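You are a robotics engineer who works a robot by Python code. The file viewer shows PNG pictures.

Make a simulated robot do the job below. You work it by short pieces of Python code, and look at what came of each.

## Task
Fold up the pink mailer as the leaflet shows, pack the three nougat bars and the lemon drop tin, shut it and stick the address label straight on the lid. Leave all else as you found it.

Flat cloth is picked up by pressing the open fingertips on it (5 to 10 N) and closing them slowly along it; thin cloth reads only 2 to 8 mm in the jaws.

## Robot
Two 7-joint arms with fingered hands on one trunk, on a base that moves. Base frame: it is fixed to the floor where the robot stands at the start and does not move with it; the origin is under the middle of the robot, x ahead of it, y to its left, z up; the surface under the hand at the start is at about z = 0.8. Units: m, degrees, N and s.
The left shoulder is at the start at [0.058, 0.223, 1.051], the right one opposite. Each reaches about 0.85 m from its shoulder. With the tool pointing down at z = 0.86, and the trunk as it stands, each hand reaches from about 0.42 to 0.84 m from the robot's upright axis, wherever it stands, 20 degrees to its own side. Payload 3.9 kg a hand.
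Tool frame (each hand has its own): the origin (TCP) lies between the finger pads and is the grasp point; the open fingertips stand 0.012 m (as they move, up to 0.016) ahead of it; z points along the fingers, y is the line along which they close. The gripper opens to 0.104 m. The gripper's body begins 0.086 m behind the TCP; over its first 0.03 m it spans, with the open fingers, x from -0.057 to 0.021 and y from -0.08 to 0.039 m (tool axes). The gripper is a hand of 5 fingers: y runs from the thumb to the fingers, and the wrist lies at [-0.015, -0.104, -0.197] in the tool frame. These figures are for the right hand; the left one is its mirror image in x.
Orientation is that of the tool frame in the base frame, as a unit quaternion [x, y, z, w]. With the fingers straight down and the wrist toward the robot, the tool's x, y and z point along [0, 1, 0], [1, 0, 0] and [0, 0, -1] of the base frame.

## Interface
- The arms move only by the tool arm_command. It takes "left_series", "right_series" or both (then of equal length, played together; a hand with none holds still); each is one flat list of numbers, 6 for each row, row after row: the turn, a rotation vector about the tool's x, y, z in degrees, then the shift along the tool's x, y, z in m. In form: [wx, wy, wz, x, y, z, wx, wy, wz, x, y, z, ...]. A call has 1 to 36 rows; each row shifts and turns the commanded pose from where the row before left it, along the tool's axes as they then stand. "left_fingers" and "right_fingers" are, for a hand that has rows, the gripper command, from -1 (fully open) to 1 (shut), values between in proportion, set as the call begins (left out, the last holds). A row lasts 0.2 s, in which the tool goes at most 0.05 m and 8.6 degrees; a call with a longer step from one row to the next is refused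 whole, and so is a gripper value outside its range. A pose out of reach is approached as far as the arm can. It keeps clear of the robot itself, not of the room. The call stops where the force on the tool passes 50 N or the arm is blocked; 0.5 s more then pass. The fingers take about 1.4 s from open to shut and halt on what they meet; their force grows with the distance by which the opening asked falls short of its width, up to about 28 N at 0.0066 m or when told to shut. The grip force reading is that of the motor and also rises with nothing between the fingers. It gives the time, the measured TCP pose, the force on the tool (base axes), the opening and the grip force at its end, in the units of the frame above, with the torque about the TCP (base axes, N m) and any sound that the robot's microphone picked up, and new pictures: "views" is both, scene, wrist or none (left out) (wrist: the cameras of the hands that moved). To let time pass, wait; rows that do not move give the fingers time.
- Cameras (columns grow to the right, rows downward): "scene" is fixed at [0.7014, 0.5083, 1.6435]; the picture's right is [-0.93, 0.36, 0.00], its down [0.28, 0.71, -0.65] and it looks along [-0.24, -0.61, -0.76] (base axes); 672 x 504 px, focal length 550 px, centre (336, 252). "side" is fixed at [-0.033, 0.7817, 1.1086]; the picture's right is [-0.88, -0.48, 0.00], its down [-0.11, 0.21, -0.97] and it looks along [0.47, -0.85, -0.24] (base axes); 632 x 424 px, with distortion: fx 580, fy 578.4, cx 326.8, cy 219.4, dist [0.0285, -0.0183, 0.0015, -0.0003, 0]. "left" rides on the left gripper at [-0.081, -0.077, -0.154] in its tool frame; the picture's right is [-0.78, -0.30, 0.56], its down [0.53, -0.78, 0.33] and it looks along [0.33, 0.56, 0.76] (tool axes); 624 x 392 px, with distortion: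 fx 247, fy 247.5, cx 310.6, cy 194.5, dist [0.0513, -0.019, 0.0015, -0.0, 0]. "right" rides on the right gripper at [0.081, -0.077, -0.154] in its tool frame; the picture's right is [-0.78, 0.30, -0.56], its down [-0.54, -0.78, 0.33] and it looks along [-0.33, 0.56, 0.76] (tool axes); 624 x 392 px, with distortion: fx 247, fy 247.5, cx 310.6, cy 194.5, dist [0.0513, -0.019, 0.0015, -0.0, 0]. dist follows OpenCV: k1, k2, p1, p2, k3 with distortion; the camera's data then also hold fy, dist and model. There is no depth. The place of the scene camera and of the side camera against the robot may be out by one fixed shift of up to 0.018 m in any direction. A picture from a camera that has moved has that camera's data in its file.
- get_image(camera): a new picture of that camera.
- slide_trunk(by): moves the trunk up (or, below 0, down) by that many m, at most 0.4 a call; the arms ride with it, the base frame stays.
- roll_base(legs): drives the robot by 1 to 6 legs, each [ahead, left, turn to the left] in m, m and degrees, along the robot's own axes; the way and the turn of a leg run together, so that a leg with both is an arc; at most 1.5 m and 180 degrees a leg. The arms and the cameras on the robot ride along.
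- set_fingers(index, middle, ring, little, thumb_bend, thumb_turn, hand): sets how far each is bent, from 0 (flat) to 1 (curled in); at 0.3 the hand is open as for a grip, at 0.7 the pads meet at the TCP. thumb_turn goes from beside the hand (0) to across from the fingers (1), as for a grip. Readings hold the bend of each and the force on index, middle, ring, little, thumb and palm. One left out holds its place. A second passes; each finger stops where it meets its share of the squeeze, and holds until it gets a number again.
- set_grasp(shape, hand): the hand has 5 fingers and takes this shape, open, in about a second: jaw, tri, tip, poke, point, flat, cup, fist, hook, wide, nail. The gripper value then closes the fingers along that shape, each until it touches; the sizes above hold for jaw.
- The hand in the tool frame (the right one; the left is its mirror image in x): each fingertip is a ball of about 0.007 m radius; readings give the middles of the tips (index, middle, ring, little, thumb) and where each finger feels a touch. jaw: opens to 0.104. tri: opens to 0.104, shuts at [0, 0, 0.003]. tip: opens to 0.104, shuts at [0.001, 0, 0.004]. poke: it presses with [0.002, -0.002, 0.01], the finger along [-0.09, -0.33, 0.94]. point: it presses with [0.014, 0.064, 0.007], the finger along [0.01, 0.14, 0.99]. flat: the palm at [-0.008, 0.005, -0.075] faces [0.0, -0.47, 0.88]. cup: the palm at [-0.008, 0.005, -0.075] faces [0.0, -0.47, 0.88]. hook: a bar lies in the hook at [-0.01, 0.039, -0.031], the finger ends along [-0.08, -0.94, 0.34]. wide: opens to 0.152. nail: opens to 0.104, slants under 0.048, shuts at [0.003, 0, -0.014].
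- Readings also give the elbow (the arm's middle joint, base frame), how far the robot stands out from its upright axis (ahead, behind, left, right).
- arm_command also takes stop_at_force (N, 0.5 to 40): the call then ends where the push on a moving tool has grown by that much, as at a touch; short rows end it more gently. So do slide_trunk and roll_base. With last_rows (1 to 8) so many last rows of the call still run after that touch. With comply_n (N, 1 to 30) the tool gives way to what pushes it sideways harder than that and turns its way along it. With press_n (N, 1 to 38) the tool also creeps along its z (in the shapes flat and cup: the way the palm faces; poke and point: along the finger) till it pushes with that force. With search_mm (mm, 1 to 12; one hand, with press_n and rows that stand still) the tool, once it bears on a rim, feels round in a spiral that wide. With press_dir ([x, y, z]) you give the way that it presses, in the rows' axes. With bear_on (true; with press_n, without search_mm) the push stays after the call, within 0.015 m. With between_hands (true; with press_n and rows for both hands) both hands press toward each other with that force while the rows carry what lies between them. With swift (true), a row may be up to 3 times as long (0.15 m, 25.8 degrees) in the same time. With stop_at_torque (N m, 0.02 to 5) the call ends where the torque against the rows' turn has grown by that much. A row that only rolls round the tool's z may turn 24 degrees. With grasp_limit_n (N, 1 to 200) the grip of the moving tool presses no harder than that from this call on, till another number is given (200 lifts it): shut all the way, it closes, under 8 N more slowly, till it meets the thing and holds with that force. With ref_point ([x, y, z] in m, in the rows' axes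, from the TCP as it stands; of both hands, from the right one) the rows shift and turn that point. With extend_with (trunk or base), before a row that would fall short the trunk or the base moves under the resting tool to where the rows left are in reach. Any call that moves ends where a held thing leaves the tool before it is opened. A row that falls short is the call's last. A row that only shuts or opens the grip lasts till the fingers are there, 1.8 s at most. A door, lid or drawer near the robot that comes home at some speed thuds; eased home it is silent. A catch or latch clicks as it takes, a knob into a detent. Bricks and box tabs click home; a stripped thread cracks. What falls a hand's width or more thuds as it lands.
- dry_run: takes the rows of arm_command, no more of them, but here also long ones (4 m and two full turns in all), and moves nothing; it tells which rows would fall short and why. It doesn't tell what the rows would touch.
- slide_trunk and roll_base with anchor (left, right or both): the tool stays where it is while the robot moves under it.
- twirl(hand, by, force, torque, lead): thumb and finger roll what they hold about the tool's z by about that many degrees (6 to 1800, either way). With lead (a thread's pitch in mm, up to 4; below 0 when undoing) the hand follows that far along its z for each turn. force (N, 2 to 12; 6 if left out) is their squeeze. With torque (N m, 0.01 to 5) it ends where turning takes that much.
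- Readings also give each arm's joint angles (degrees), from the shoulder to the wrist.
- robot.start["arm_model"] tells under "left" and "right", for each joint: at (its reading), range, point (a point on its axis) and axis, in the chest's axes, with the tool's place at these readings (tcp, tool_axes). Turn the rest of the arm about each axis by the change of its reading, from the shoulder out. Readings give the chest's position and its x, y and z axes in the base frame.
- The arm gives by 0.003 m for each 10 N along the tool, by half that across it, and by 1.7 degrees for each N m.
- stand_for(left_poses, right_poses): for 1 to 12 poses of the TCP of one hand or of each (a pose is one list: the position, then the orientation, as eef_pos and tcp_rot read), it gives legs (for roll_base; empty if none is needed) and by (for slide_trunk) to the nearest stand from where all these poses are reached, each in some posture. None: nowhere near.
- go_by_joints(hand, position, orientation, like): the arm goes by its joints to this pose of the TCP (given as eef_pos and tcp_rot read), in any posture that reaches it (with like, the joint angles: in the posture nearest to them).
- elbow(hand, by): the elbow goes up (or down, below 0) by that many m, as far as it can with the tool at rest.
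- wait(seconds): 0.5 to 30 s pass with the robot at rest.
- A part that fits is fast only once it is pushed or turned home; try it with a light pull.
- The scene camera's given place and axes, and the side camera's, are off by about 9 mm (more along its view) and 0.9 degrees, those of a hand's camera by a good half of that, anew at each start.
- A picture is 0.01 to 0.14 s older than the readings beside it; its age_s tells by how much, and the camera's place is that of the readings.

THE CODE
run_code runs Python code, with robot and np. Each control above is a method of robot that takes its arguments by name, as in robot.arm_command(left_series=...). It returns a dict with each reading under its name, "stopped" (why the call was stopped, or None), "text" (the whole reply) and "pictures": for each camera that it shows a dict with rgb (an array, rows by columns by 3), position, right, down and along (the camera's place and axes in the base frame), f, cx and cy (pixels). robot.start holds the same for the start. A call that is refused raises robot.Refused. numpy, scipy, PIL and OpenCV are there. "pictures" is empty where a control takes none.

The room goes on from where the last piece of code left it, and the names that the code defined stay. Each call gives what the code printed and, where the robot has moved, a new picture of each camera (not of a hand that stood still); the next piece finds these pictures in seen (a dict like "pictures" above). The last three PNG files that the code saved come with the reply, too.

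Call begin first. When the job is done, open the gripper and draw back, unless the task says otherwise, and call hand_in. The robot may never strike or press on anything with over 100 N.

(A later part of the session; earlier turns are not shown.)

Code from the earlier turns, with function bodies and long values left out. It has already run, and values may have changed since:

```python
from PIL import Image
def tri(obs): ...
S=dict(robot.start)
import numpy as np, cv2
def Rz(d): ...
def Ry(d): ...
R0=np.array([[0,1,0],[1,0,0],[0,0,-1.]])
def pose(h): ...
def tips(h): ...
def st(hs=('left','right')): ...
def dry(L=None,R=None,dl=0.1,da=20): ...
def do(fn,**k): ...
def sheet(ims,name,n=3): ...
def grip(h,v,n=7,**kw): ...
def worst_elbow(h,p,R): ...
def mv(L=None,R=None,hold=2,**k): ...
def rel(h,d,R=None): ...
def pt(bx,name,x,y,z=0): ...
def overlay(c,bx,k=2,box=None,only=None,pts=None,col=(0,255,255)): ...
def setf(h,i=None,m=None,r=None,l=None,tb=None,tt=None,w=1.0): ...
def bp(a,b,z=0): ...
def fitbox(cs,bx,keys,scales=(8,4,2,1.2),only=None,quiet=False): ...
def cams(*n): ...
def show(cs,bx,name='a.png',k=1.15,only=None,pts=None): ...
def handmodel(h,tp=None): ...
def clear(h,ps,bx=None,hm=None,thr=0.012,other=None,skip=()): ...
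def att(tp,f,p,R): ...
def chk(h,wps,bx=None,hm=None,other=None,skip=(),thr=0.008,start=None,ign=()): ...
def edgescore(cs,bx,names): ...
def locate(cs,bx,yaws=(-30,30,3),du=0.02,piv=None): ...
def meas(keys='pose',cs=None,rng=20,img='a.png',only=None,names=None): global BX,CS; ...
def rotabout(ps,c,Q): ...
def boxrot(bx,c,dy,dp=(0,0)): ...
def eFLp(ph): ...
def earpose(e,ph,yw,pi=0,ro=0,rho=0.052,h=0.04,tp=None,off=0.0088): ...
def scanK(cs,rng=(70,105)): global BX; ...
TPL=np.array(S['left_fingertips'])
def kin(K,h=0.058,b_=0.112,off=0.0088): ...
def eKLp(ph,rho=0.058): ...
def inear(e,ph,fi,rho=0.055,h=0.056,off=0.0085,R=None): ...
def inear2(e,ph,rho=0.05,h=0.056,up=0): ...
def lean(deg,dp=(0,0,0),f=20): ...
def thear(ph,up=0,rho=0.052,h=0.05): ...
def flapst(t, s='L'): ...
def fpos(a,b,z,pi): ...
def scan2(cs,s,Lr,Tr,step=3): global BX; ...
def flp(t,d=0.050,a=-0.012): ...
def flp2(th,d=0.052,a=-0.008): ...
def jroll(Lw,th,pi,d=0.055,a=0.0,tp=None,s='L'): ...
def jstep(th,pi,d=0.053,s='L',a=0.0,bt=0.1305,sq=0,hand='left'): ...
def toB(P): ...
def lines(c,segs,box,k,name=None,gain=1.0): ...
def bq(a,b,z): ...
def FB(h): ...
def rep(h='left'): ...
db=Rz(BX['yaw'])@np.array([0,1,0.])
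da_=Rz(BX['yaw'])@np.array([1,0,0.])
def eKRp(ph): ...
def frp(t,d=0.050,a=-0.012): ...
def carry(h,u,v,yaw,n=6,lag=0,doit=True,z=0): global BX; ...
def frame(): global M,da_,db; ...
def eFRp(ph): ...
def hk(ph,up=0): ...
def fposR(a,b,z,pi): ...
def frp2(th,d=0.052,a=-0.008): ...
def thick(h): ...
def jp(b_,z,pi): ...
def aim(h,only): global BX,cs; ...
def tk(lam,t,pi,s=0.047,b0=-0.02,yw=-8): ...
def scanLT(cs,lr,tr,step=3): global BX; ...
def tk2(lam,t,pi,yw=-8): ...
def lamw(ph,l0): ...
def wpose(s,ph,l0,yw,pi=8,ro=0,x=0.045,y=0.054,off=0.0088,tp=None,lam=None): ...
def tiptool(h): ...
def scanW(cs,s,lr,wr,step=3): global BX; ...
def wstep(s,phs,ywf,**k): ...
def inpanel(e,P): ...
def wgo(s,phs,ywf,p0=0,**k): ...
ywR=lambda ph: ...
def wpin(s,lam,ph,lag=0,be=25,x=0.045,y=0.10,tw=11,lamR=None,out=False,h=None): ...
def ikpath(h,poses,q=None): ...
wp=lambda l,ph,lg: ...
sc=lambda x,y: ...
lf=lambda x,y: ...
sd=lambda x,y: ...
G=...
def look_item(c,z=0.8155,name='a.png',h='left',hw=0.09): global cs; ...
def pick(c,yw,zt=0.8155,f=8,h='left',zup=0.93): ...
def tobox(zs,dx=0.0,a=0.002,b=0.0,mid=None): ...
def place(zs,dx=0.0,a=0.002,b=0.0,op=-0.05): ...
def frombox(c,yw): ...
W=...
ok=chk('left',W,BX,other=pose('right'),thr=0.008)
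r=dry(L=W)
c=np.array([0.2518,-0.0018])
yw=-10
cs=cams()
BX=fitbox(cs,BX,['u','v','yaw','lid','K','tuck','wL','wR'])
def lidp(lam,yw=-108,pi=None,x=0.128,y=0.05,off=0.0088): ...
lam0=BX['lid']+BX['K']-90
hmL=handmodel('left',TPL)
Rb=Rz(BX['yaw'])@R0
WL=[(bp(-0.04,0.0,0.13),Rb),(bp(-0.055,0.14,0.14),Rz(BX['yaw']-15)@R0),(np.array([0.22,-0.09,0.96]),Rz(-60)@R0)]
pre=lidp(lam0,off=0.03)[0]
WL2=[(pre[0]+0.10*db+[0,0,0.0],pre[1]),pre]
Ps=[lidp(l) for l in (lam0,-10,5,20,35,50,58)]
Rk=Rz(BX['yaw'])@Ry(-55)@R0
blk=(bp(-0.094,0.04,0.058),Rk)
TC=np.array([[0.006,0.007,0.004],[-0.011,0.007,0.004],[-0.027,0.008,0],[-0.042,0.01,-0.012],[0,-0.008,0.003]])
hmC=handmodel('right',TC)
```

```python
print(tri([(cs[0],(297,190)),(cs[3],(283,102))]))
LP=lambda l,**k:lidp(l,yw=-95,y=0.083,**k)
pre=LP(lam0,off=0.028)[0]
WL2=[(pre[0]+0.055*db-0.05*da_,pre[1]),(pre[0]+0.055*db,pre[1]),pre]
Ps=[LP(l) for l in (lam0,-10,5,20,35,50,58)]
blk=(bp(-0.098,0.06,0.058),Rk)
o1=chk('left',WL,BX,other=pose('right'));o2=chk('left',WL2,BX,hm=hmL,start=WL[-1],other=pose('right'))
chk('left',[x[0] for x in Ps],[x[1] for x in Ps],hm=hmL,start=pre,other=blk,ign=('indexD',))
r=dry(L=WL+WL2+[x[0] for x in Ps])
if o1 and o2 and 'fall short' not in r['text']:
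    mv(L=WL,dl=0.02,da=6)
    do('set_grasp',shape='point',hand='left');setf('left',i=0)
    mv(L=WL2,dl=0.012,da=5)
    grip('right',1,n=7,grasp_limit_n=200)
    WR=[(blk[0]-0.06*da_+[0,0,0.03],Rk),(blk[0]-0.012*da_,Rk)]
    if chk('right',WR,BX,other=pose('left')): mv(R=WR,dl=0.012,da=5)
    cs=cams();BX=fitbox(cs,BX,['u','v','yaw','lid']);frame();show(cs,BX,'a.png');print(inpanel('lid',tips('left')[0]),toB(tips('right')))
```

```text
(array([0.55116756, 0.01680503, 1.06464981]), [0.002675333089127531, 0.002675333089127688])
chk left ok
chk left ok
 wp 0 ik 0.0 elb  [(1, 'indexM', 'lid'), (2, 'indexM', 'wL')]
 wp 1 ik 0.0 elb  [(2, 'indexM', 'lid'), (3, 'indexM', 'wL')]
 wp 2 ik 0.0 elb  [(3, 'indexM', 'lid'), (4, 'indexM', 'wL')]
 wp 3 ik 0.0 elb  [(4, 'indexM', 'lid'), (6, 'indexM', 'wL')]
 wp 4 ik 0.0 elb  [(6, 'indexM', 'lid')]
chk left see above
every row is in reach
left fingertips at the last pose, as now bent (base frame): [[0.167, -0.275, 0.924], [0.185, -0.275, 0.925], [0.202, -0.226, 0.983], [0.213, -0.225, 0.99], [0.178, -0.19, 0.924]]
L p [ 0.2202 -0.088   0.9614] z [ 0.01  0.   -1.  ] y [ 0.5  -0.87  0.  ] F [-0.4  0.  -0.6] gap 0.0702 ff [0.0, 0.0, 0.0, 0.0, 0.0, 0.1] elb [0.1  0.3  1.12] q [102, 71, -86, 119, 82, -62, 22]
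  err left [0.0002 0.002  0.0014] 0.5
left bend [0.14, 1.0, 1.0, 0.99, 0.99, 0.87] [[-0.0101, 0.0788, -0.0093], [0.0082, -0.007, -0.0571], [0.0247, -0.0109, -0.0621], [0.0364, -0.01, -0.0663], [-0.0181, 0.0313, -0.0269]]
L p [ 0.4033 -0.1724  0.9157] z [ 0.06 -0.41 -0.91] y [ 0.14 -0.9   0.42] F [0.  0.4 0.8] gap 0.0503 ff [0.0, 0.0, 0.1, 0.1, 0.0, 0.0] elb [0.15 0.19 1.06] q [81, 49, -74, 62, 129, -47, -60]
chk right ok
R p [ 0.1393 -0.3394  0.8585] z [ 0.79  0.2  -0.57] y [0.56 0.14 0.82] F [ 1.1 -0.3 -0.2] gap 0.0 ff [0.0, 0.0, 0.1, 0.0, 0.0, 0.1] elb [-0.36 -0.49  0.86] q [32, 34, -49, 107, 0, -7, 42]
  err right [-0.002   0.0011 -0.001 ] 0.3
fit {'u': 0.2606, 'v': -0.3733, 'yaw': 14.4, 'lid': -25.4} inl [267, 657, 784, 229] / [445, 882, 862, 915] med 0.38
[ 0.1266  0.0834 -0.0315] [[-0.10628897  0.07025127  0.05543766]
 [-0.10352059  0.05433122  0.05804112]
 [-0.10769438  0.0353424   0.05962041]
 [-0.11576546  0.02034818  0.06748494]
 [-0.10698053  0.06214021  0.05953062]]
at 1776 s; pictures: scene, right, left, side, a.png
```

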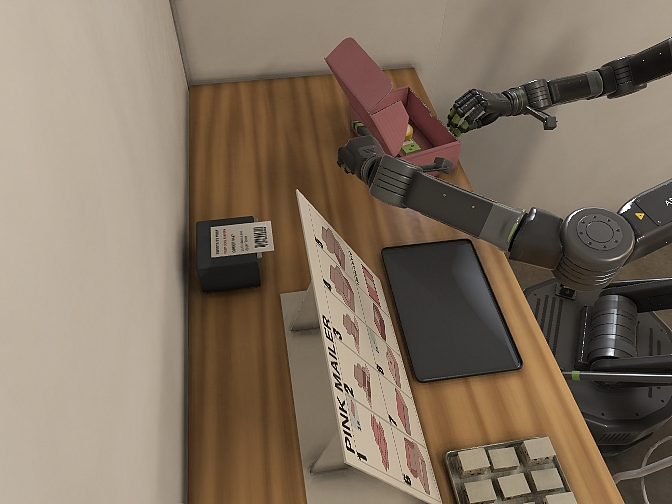

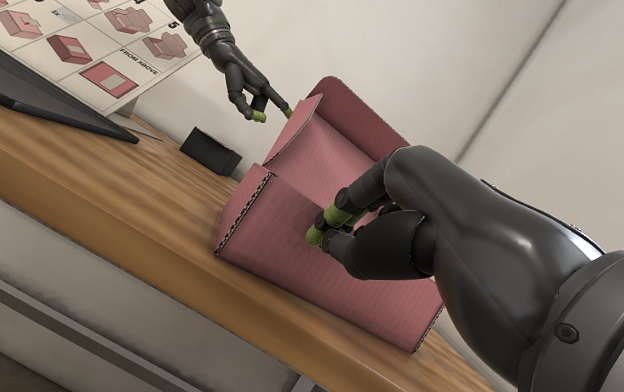

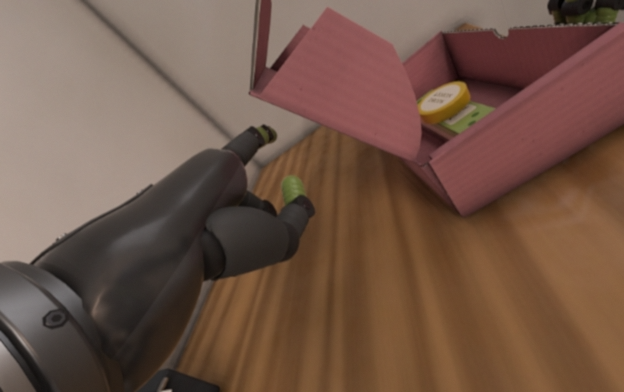

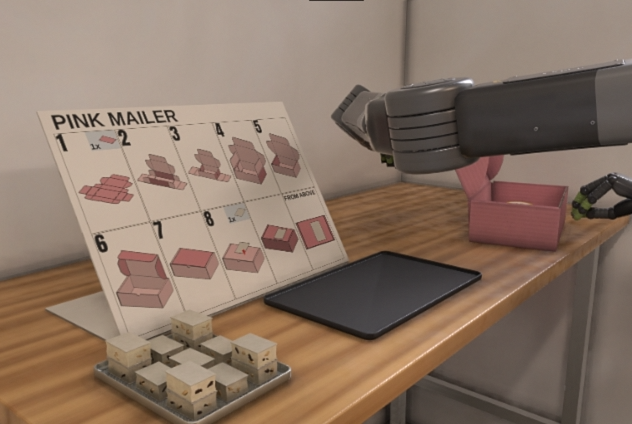

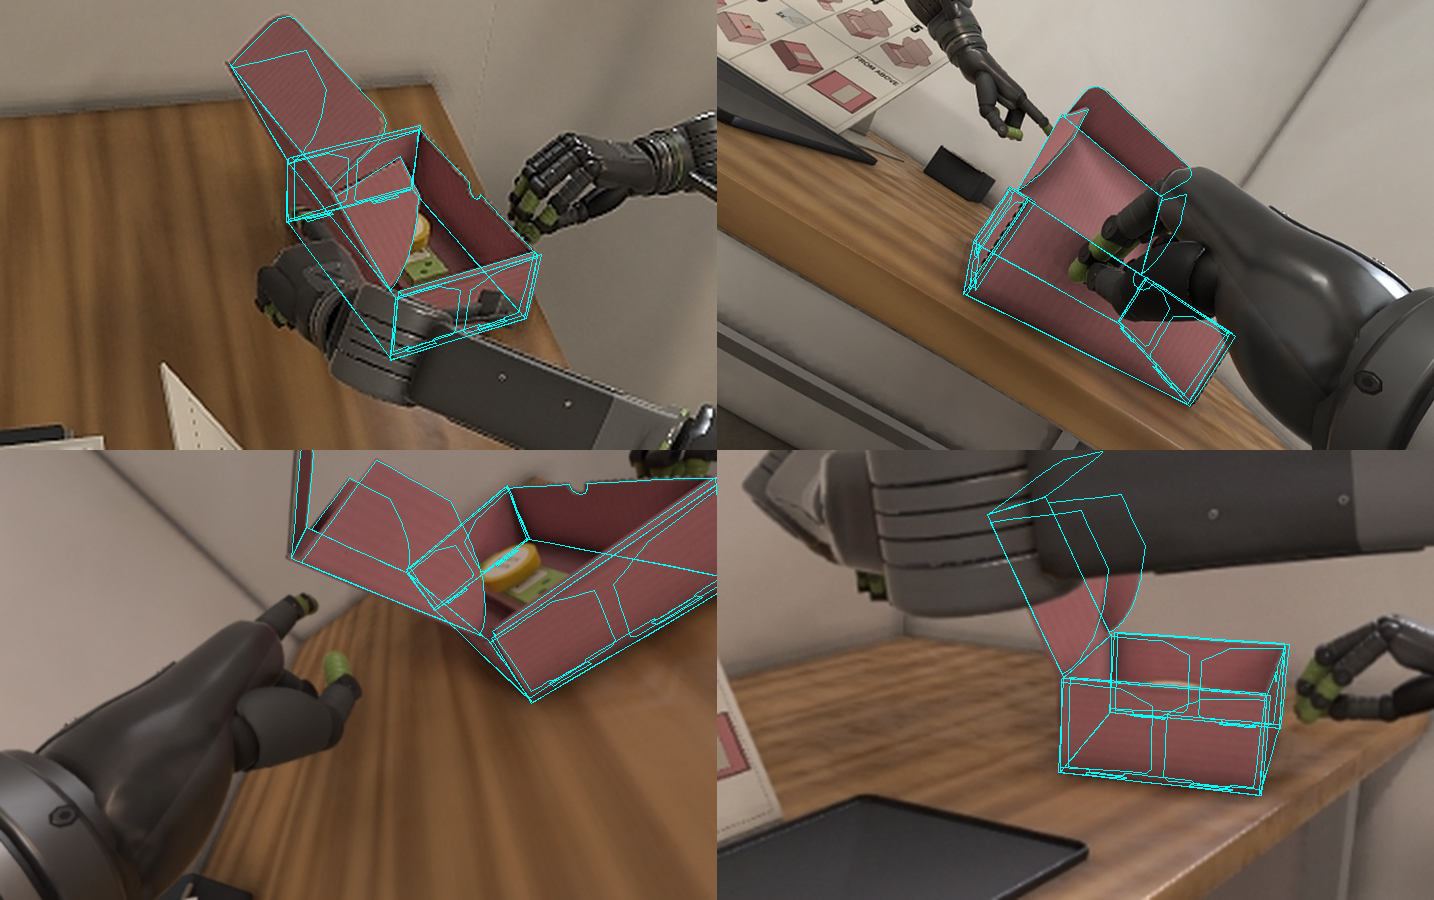

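```python
mv(R=[(bp(-0.0965,0.06,0.058),Rk)],dl=0.003,quiet=True);print(clear('right',pose('right'),BX,thr=0.01),S['right_finger forces'])
Ps=[LP(l) for l in (lam0,-18,-9,0,9,18,27)]
mv(L=[x[0] for x in Ps],dl=0.005,da=3)
BX.update(lid=25)
cs=cams();scanLT(cs,(10,36),(70,88));BX=fitbox(cs,BX,['u','v','yaw','lid','tuck','wL','wR']);frame();show(cs,BX,'a.png');print(inpanel('lid',tips('left')[0]));st()
```

```text
[(0, 'middleM', 'F'), (1, 'middleD', 'F'), (6, 'indexM', 'F'), (6, 'ringM', 'F'), (7, 'indexD', 'F'), (7, 'ringD', 'F'), (9, 'thumbD', 'F')] [0.1, 0.0, 0.0, 0.1, 0.1, 0.0]
L p [ 0.2654 -0.1964  0.9437] z [ 0.04 -0.28 -0.96] y [ 0.16 -0.95  0.28] F [2.2 0.2 1.4] gap 0.0496 ff [2.0, 0.1, 0.0, 0.1, 0.0, 0.1] elb [0.14 0.24 1.11] q [97, 58, -92, 99, 103, -36, -16]
lid,tuck [48.2 28.  70. ]
fit {'u': 0.2581, 'v': -0.3737, 'yaw': 15.4, 'lid': 27.0, 'tuck': 73.4, 'wL': 103.1, 'wR': 92.4} inl [288, 813, 636, 290] / [457, 1064, 653, 1005] med 0.36
[ 0.1218  0.0862 -0.0031]
L p [ 0.2654 -0.1964  0.9437] z [ 0.04 -0.28 -0.96] y [ 0.16 -0.95  0.28] F [2.2 0.2 1.4] gap 0.0496 ff [2.0, 0.1, 0.0, 0.1, 0.0, 0.1] elb [0.14 0.24 1.11] q [97, 58, -92, 99, 103, -36, -16]
R p [ 0.1529 -0.3398  0.8597] z [ 0.8   0.2  -0.57] y [0.55 0.15 0.82] F [-0.9  1.1  0.1] gap 0.0 ff [0.0, 0.7, 0.0, 0.0, 0.0, 0.1] elb [-0.35 -0.49  0.86] q [34, 33, -50, 105, 0, -7, 41]
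at 1785 s; pictures: scene, right, left, side, a.png
```

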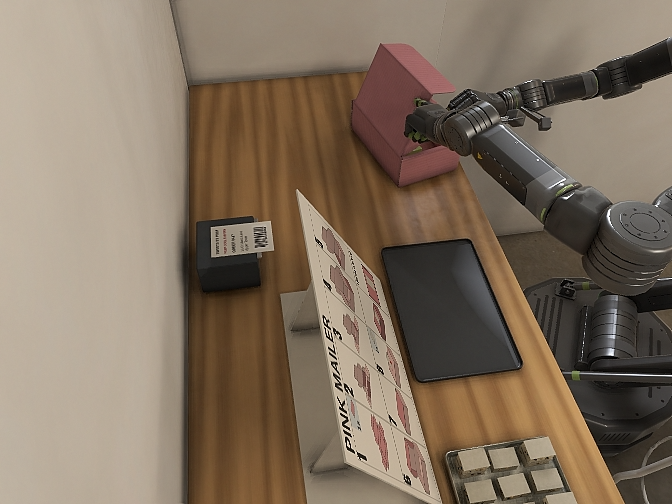

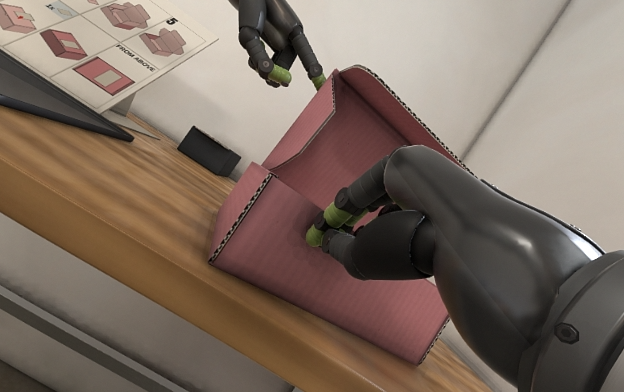

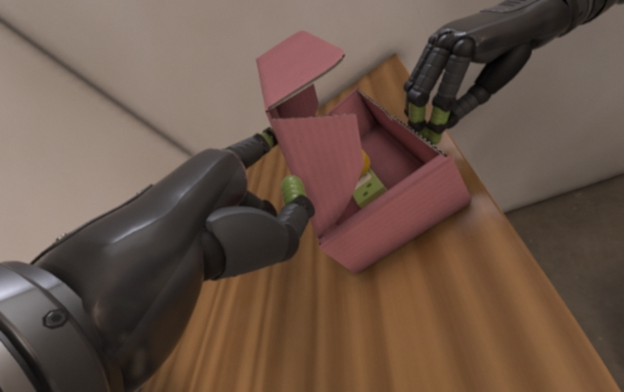

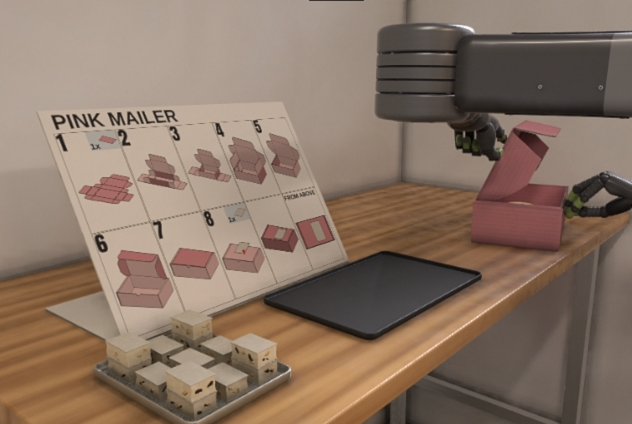

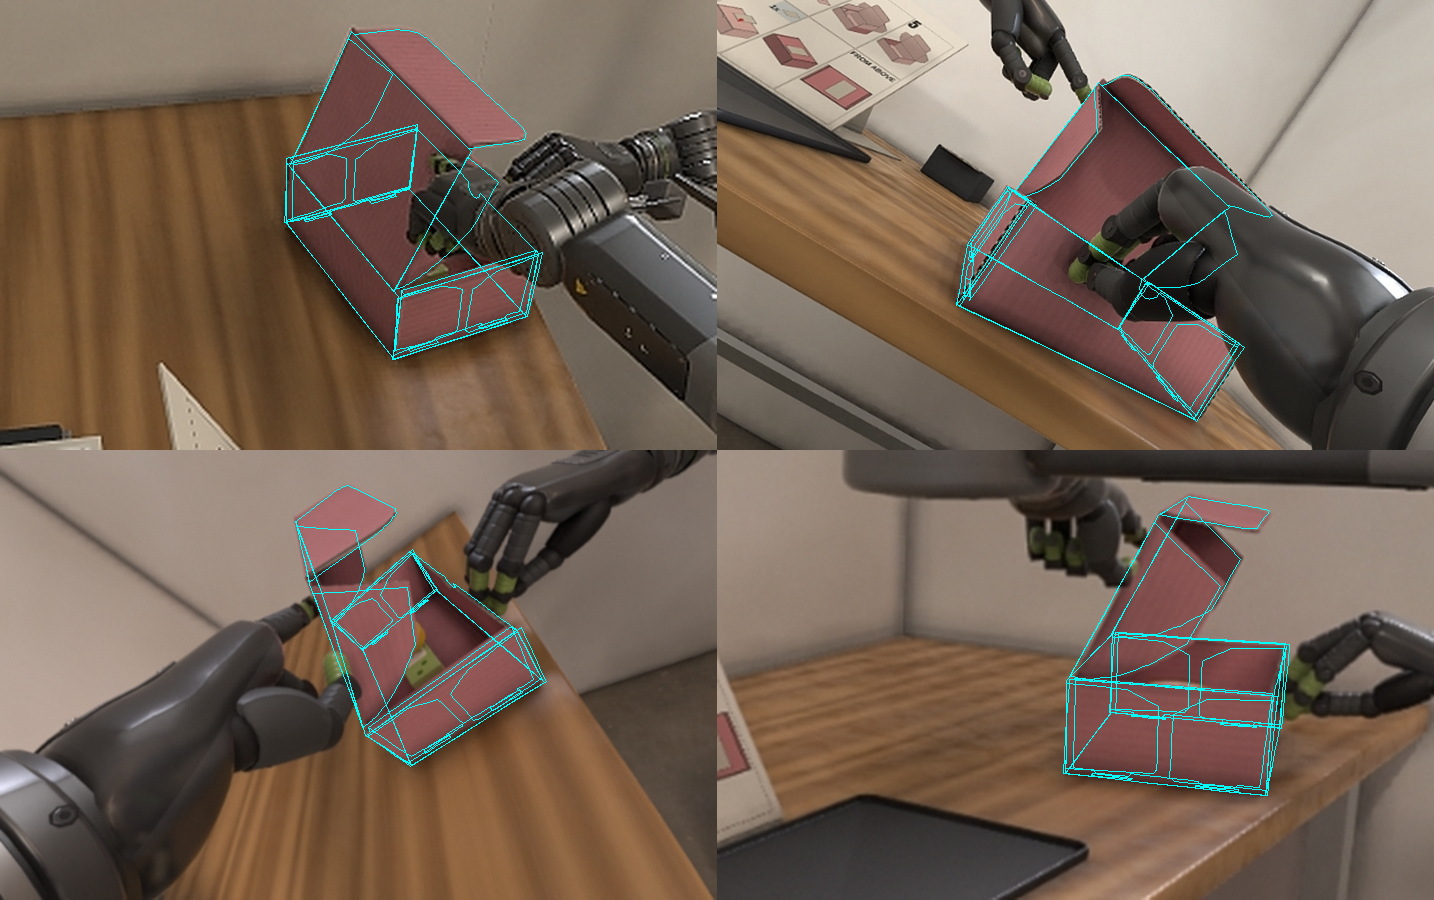

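```python
Rv=Rz(BX['yaw']-5)@Ry(-40)@R0
WR=[(bp(-0.14,0.05,0.07),Rk),(bp(-0.17,-0.15,0.10),Rv)]
print(worst_elbow('right',*WR[-1]))
if chk('right',WR,BX,other=pose('left'),ign=('middleM','middleD','indexD','indexM','ringM','ringD')): mv(R=WR,dl=0.012,da=4)
Ps=[LP(l) for l in (33,40)]
mv(L=[x[0] for x in Ps],dl=0.005,da=3)
BX.update(lid=40,wR=98,wL=100)
cs=cams();scanLT(cs,(28,50),(66,88));BX=fitbox(cs,BX,['u','v','yaw','lid','tuck','wL','wR']);frame();show(cs,BX,'a.png');print(inpanel('lid',tips('left')[0]));st()
```

```text
(np.float64(-0.601), np.float64(0.482))
chk right ok
R p [ 0.1338 -0.5632  0.9016] z [ 0.63  0.12 -0.77] y [0.75 0.13 0.64] F [-0.7  0.8 -0.3] gap 0.0 ff [0.1, 0.0, 0.0, 0.0, 0.0, 0.0] elb [-0.36 -0.6   1.08] q [88, 57, -101, 88, 22, 10, 62]
L p [ 0.2356 -0.2003  0.9416] z [ 0.04 -0.17 -0.98] y [ 0.18 -0.97  0.18] F [ 1.6 -0.2  1.8] gap 0.0521 ff [1.7, 0.0, 0.0, 0.0, 0.1, 0.1] elb [0.14 0.23 1.12] q [101, 57, -95, 104, 94, -41, -2]
  err left [-0.0006 -0.0016  0.0013] 0.6
lid,tuck [23.1 40.  87. ]
fit {'u': 0.2355, 'v': -0.3855, 'yaw': 23.6, 'lid': 24.5, 'tuck': 105.0, 'wL': 98.3, 'wR': 113.5} inl [218, 718, 470, 247] / [434, 765, 605, 956] med 0.65
[ 0.112   0.0835 -0.0027]
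L p [ 0.2356 -0.2003  0.9416] z [ 0.04 -0.17 -0.98] y [ 0.18 -0.97  0.18] F [ 1.6 -0.2  1.8] gap 0.0521 ff [1.7, 0.0, 0.0, 0.0, 0.1, 0.1] elb [0.14 0.23 1.12] q [101, 57, -95, 104, 94, -41, -2]
R p [ 0.1338 -0.563   0.9016] z [ 0.63  0.12 -0.77] y [0.75 0.13 0.64] F [-0.7 -0.2 -0.1] gap 0.0 ff [0.0, 0.0, 0.0, 0.0, 0.1, 0.0] elb [-0.36 -0.6   1.08] q [88, 57, -101, 88, 22, 10, 62]
at 1793 s; pictures: scene, right, left, side, a.png
```

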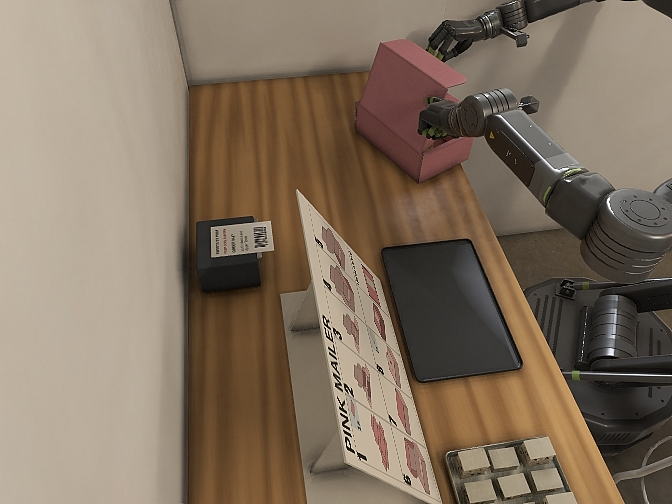

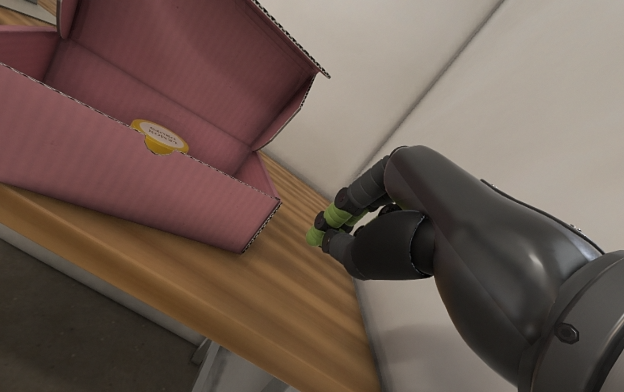

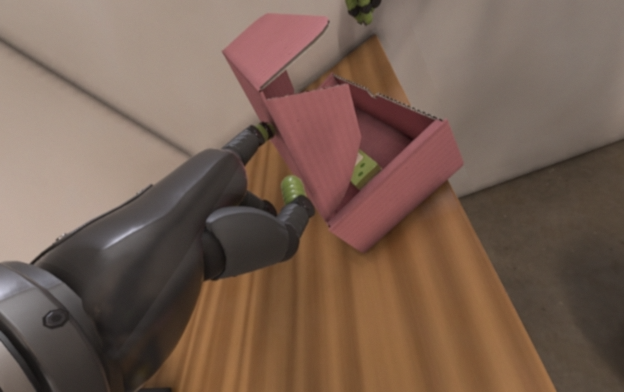

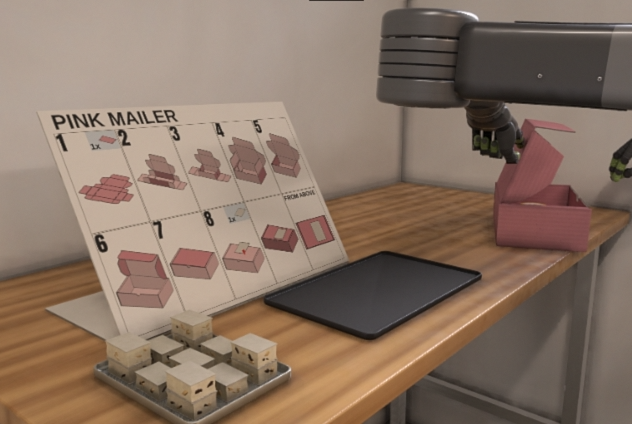

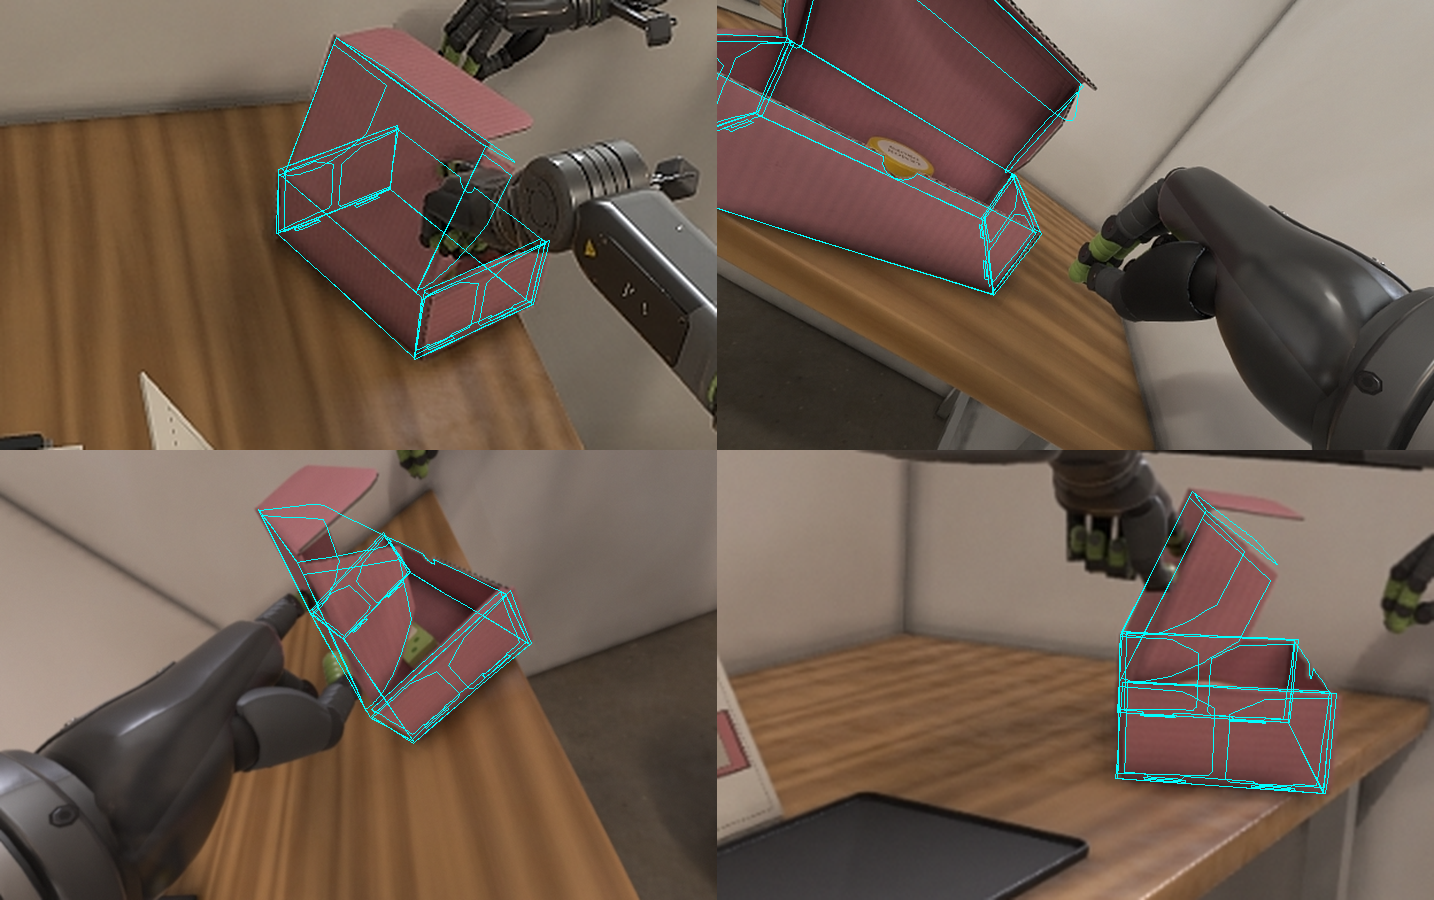

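```python
BX.update(tuck=74,wR=98,wL=100)
BX=fitbox(cs,BX,['u','v','yaw','lid','tuck','wL','wR','K']);frame()
a=overlay(cs[1],BX,k=4,box=(160,30,350,240),only=['lid','tuck']);b=Image.fromarray(cs[2]['rgb']).crop((260,60,450,270)).resize((760,840),Image.LANCZOS)
sheet([a,b],'a.png',2);show(cs,BX,'b.png')
```

```text
fit {'u': 0.2352, 'v': -0.3838, 'yaw': 24.8, 'lid': 17.4, 'tuck': 76.8, 'wL': 101.3, 'wR': 101.3, 'K': 91.9} inl [265, 718, 595, 279] / [434, 765, 605, 956] med 0.36
at 1793 s; pictures: a.png, b.png
```

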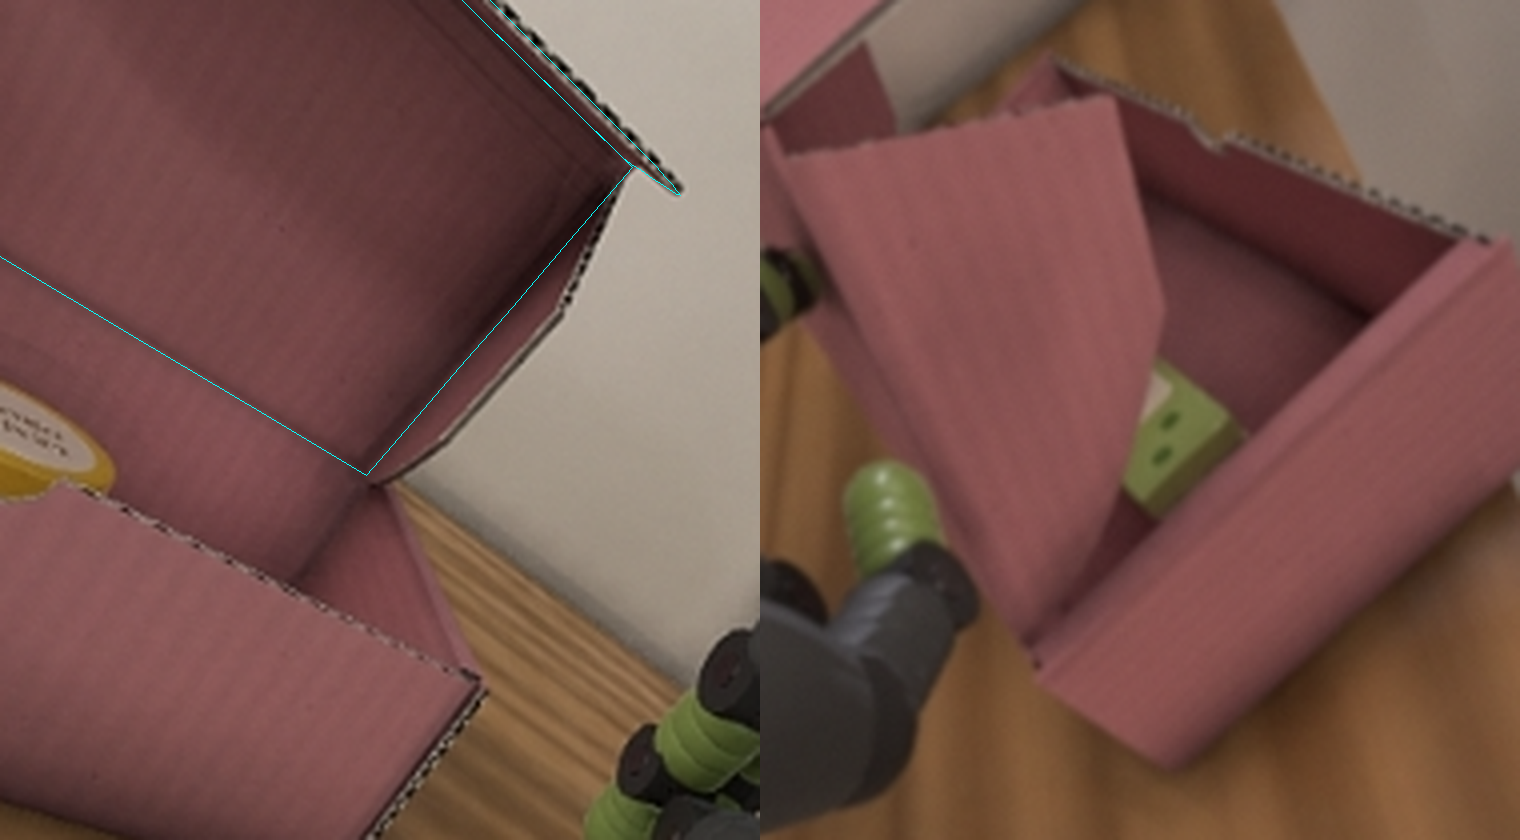

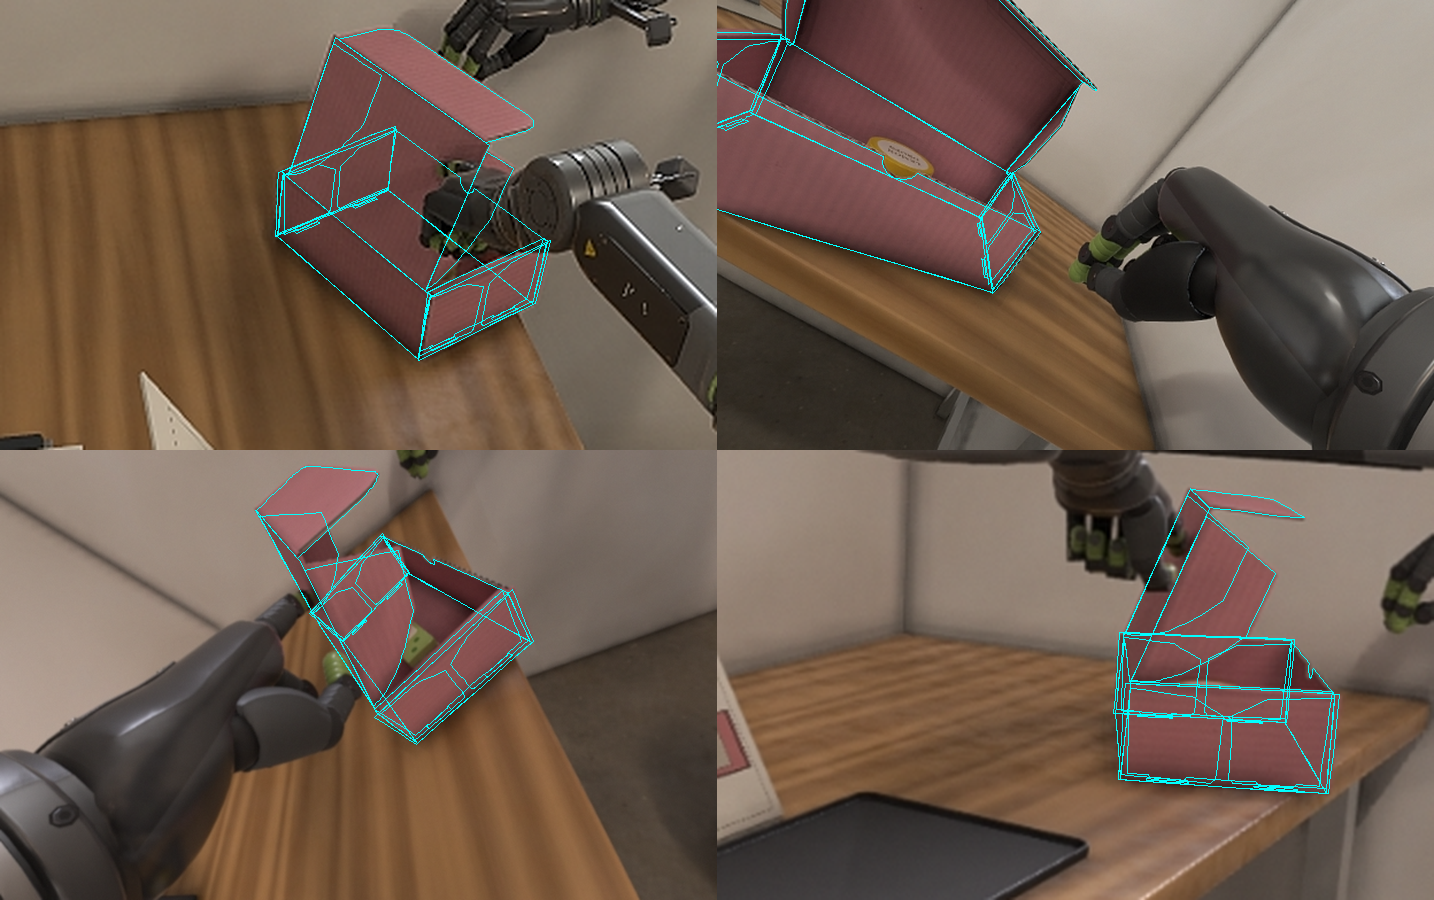

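```python
BX.update(lid=BX['lid']+BX['K']-89,K=89)
Rk=Rz(BX['yaw']-4)@Ry(-55)@R0
WR=[(bp(-0.15,-0.10,0.08),Rk),(bp(-0.125,0.065,0.058),Rk),(bp(-0.101,0.065,0.058),Rk)]
print([worst_elbow('right',*w) for w in WR])
if chk('right',WR,BX,other=pose('left'),thr=0.003):
    mv(R=WR,dl=0.012,da=4)
    tgt=(np.array([0.150,-0.345,0.8595]),Rz(14)@Ry(-55)@R0)
    print(pose('right')[0],tgt[0])
    mv(R=[tgt],dl=0.003,da=1.5,stop_at_force=8)
    BX.update(u=0.255,v=-0.378,yaw=17,lid=36)
    cs=cams();BX=locate(cs,BX,yaws=(-8,9,2));scanLT(cs,(16,50),(68,86));BX=fitbox(cs,BX,['u','v','yaw','lid','tuck','wL','wR']);frame();show(cs,BX,'a.png');print(inpanel('lid',tips('left')[0]));st()
```

```text
[(np.float64(-0.595), np.float64(0.52)), (np.float64(-0.595), np.float64(0.404)), (np.float64(-0.59), np.float64(0.415))]
chk right ok
R p [ 0.1167 -0.3682  0.8564] z [ 0.77  0.28 -0.58] y [0.54 0.21 0.82] F [-1.7 -0.1 -0.1] gap 0.0 ff [0.1, 1.7, 0.0, 0.0, 0.1, 0.0] elb [-0.38 -0.54  0.91] q [40, 45, -58, 105, 27, 5, 25]
  err right [ 0.0004 -0.001  -0.0031] 0.6
[ 0.11665381 -0.3682072   0.8564    ] [ 0.15   -0.345   0.8595]
R p [ 0.1478 -0.3471  0.8604] z [ 0.79  0.2  -0.57] y [0.56 0.13 0.82] F [-3.4 -1.6 -0.5] gap 0.0 ff [0.0, 3.8, 0.0, 0.0, 0.1, 0.0] elb [-0.35 -0.49  0.86] q [31, 32, -46, 105, 21, -7, 20]
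  err right [-0.0022 -0.0021  0.0009] 0.5
fit {'u': 0.2577, 'v': -0.3707, 'yaw': 25.3} inl [278, 693, 521, 261] / [446, 934, 523, 1002] med 0.55
lid,tuck [70.4 34.  77. ]
fit {'u': 0.2585, 'v': -0.3696, 'yaw': 25.2, 'lid': 33.8, 'tuck': 76.1, 'wL': 104.2, 'wR': 98.3} inl [278, 691, 520, 261] / [446, 934, 523, 1002] med 0.31
[ 0.1137  0.0809 -0.0034]
L p [ 0.2369 -0.1987  0.9406] z [ 0.04 -0.17 -0.98] y [ 0.18 -0.97  0.18] F [ 2.4  0.8 -0.3] gap 0.0487 ff [2.2, 0.1, 0.1, 0.0, 0.0, 0.1] elb [0.14 0.23 1.12] q [101, 57, -95, 104, 94, -41, -2]
R p [ 0.1478 -0.3471  0.8604] z [ 0.79  0.2  -0.57] y [0.56 0.13 0.82] F [-3.4 -1.6 -0.5] gap 0.0 ff [0.0, 3.8, 0.0, 0.0, 0.1, 0.0] elb [-0.35 -0.49  0.86] q [31, 32, -46, 105, 21, -7, 20]
at 1804 s; pictures: scene, right, side, a.png
```

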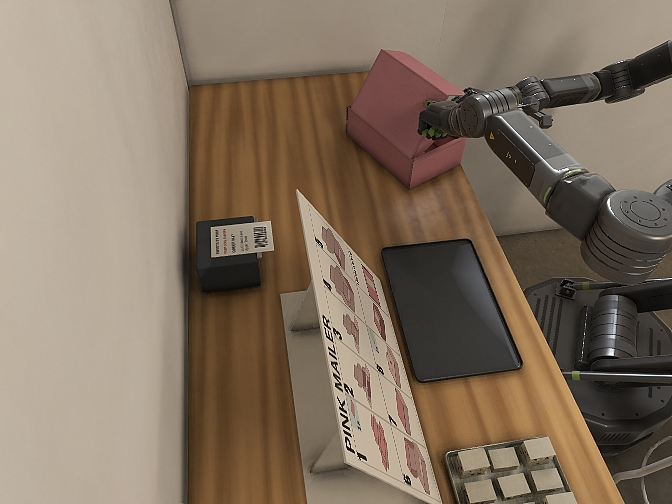

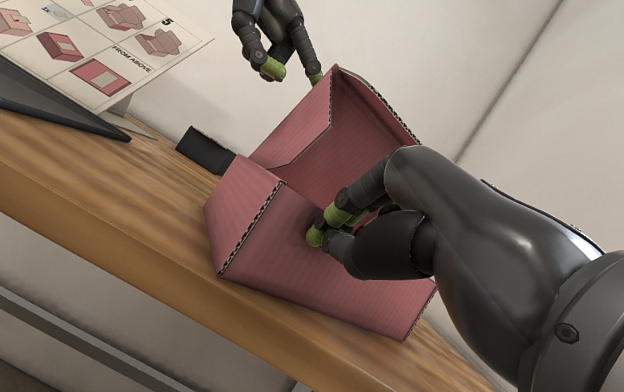

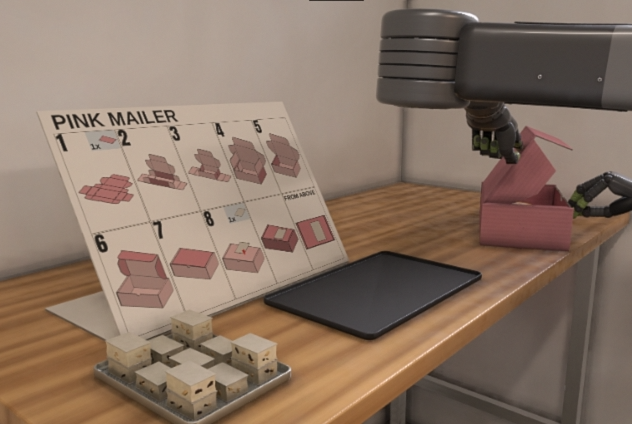

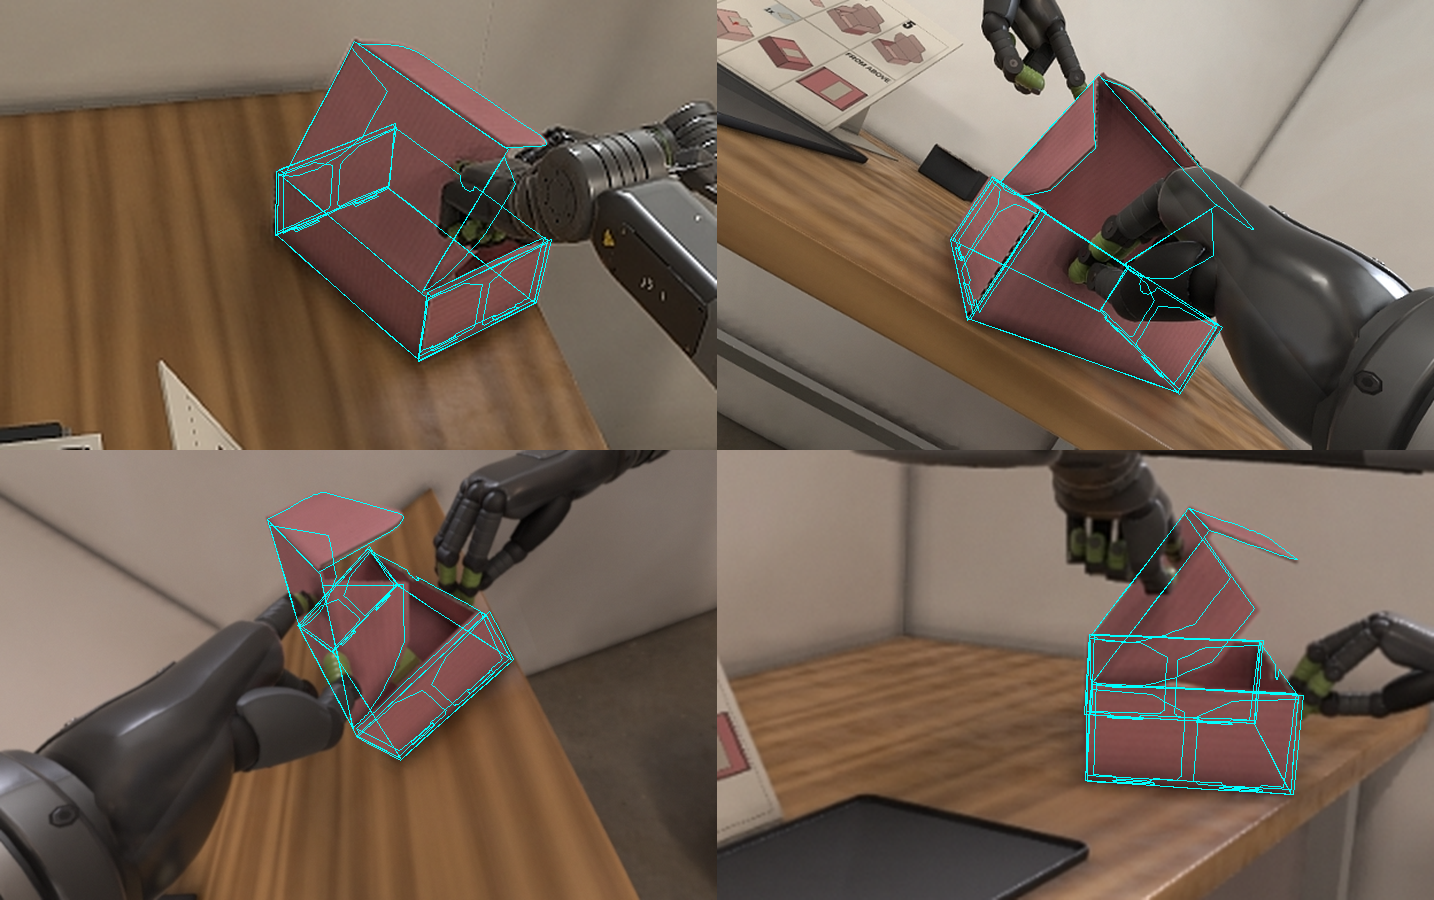

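```python
Rl=pose('left')[1];yw0=np.degrees(np.arctan2(Rl[1,1],Rl[0,1]))-BX['yaw'];print(yw0)
LP=lambda l,**k:lidp(l,yw=yw0,y=0.081,x=0.114,off=0.0045,**k)
print(np.round(pose('left')[0]-LP(33,pi=-10)[0][0],4))
Ps=[LP(l,pi=p_) for l,p_ in ((39,-8),(46,-5))]
print(clear('right',pose('right'),Ps[-1][1],thr=0.025))
mv(L=[x[0] for x in Ps],dl=0.004,da=3)
WR=[rel('right',-0.06*da_)]
mv(R=WR,dl=0.008)
BX.update(lid=46)
cs=cams();BX=fitbox(cs,BX,['u','v','yaw','lid','tuck']);frame()
Ps=[LP(l,pi=p_) for l,p_ in ((51,-2),(57,0))]
mv(L=[x[0] for x in Ps],dl=0.003,da=3)
BX.update(lid=56)
cs=cams();BX=fitbox(cs,BX,['u','v','yaw','lid','tuck']);frame();show(cs,BX,'a.png');print(inpanel('lid',tips('left')[0]));st()
```

```text
-104.49790985142394
[-0.     -0.0045  0.0059]
[(-3, 'middleM', 'F'), (-2, 'middleD', 'F'), (0, 'indexD', 'F'), (0, 'indexM', 'F'), (4, 'thumbD', 'F'), (6, 'ringM', 'F'), (7, 'ringD', 'F')]
L p [ 0.2182 -0.201   0.9285] z [ 0.01 -0.09 -1.  ] y [ 0.19 -0.98  0.09] F [ 1.3 -1.2  2.5] gap 0.0531 ff [2.1, 0.0, 0.0, 0.1, 0.0, 0.0] elb [0.15 0.22 1.13] q [102, 54, -97, 106, 91, -46, 4]
R p [ 0.0953 -0.3703  0.8594] z [ 0.79  0.2  -0.57] y [0.56 0.13 0.82] F [-0.2  1.3 -0.5] gap 0.0 ff [0.1, 0.1, 0.0, 0.0, 0.0, 0.0] elb [-0.41 -0.51  0.87] q [25, 42, -43, 112, 23, -4, 21]
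  err right [ 0.0014  0.0019 -0.001 ] 0.0
fit {'u': 0.2565, 'v': -0.3711, 'yaw': 26.2, 'lid': 45.3, 'tuck': 75.7} inl [244, 614, 521, 227] / [413, 844, 524, 959] med 0.35
L p [ 0.1982 -0.2052  0.9198] z [-0. -0. -1.] y [ 0.2  -0.98  0.  ] F [-0.   1.2  1.6] gap 0.0549 ff [1.3, 0.0, 0.1, 0.1, 0.1, 0.0] elb [0.15 0.2  1.14] q [106, 51, -100, 107, 89, -49, 10]
fit {'u': 0.2481, 'v': -0.3757, 'yaw': 28.9, 'lid': 52.0, 'tuck': 76.0} inl [238, 545, 410, 225] / [470, 762, 414, 932] med 0.38
[ 0.1064  0.0815 -0.0026]
L p [ 0.1982 -0.2052  0.9198] z [-0. -0. -1.] y [ 0.2  -0.98  0.  ] F [-0.   1.2  1.6] gap 0.0549 ff [1.3, 0.0, 0.1, 0.1, 0.1, 0.0] elb [0.15 0.2  1.14] q [106, 51, -100, 107, 89, -49, 10]
R p [ 0.095  -0.3694  0.8601] z [ 0.8   0.2  -0.57] y [0.55 0.13 0.82] F [ 0.3 -0.6 -0.3] gap 0.0 ff [0.1, 0.1, 0.1, 0.1, 0.1, 0.0] elb [-0.41 -0.51  0.87] q [25, 42, -42, 113, 23, -4, 21]
at 1819 s; pictures: scene, right, left, side, a.png
```

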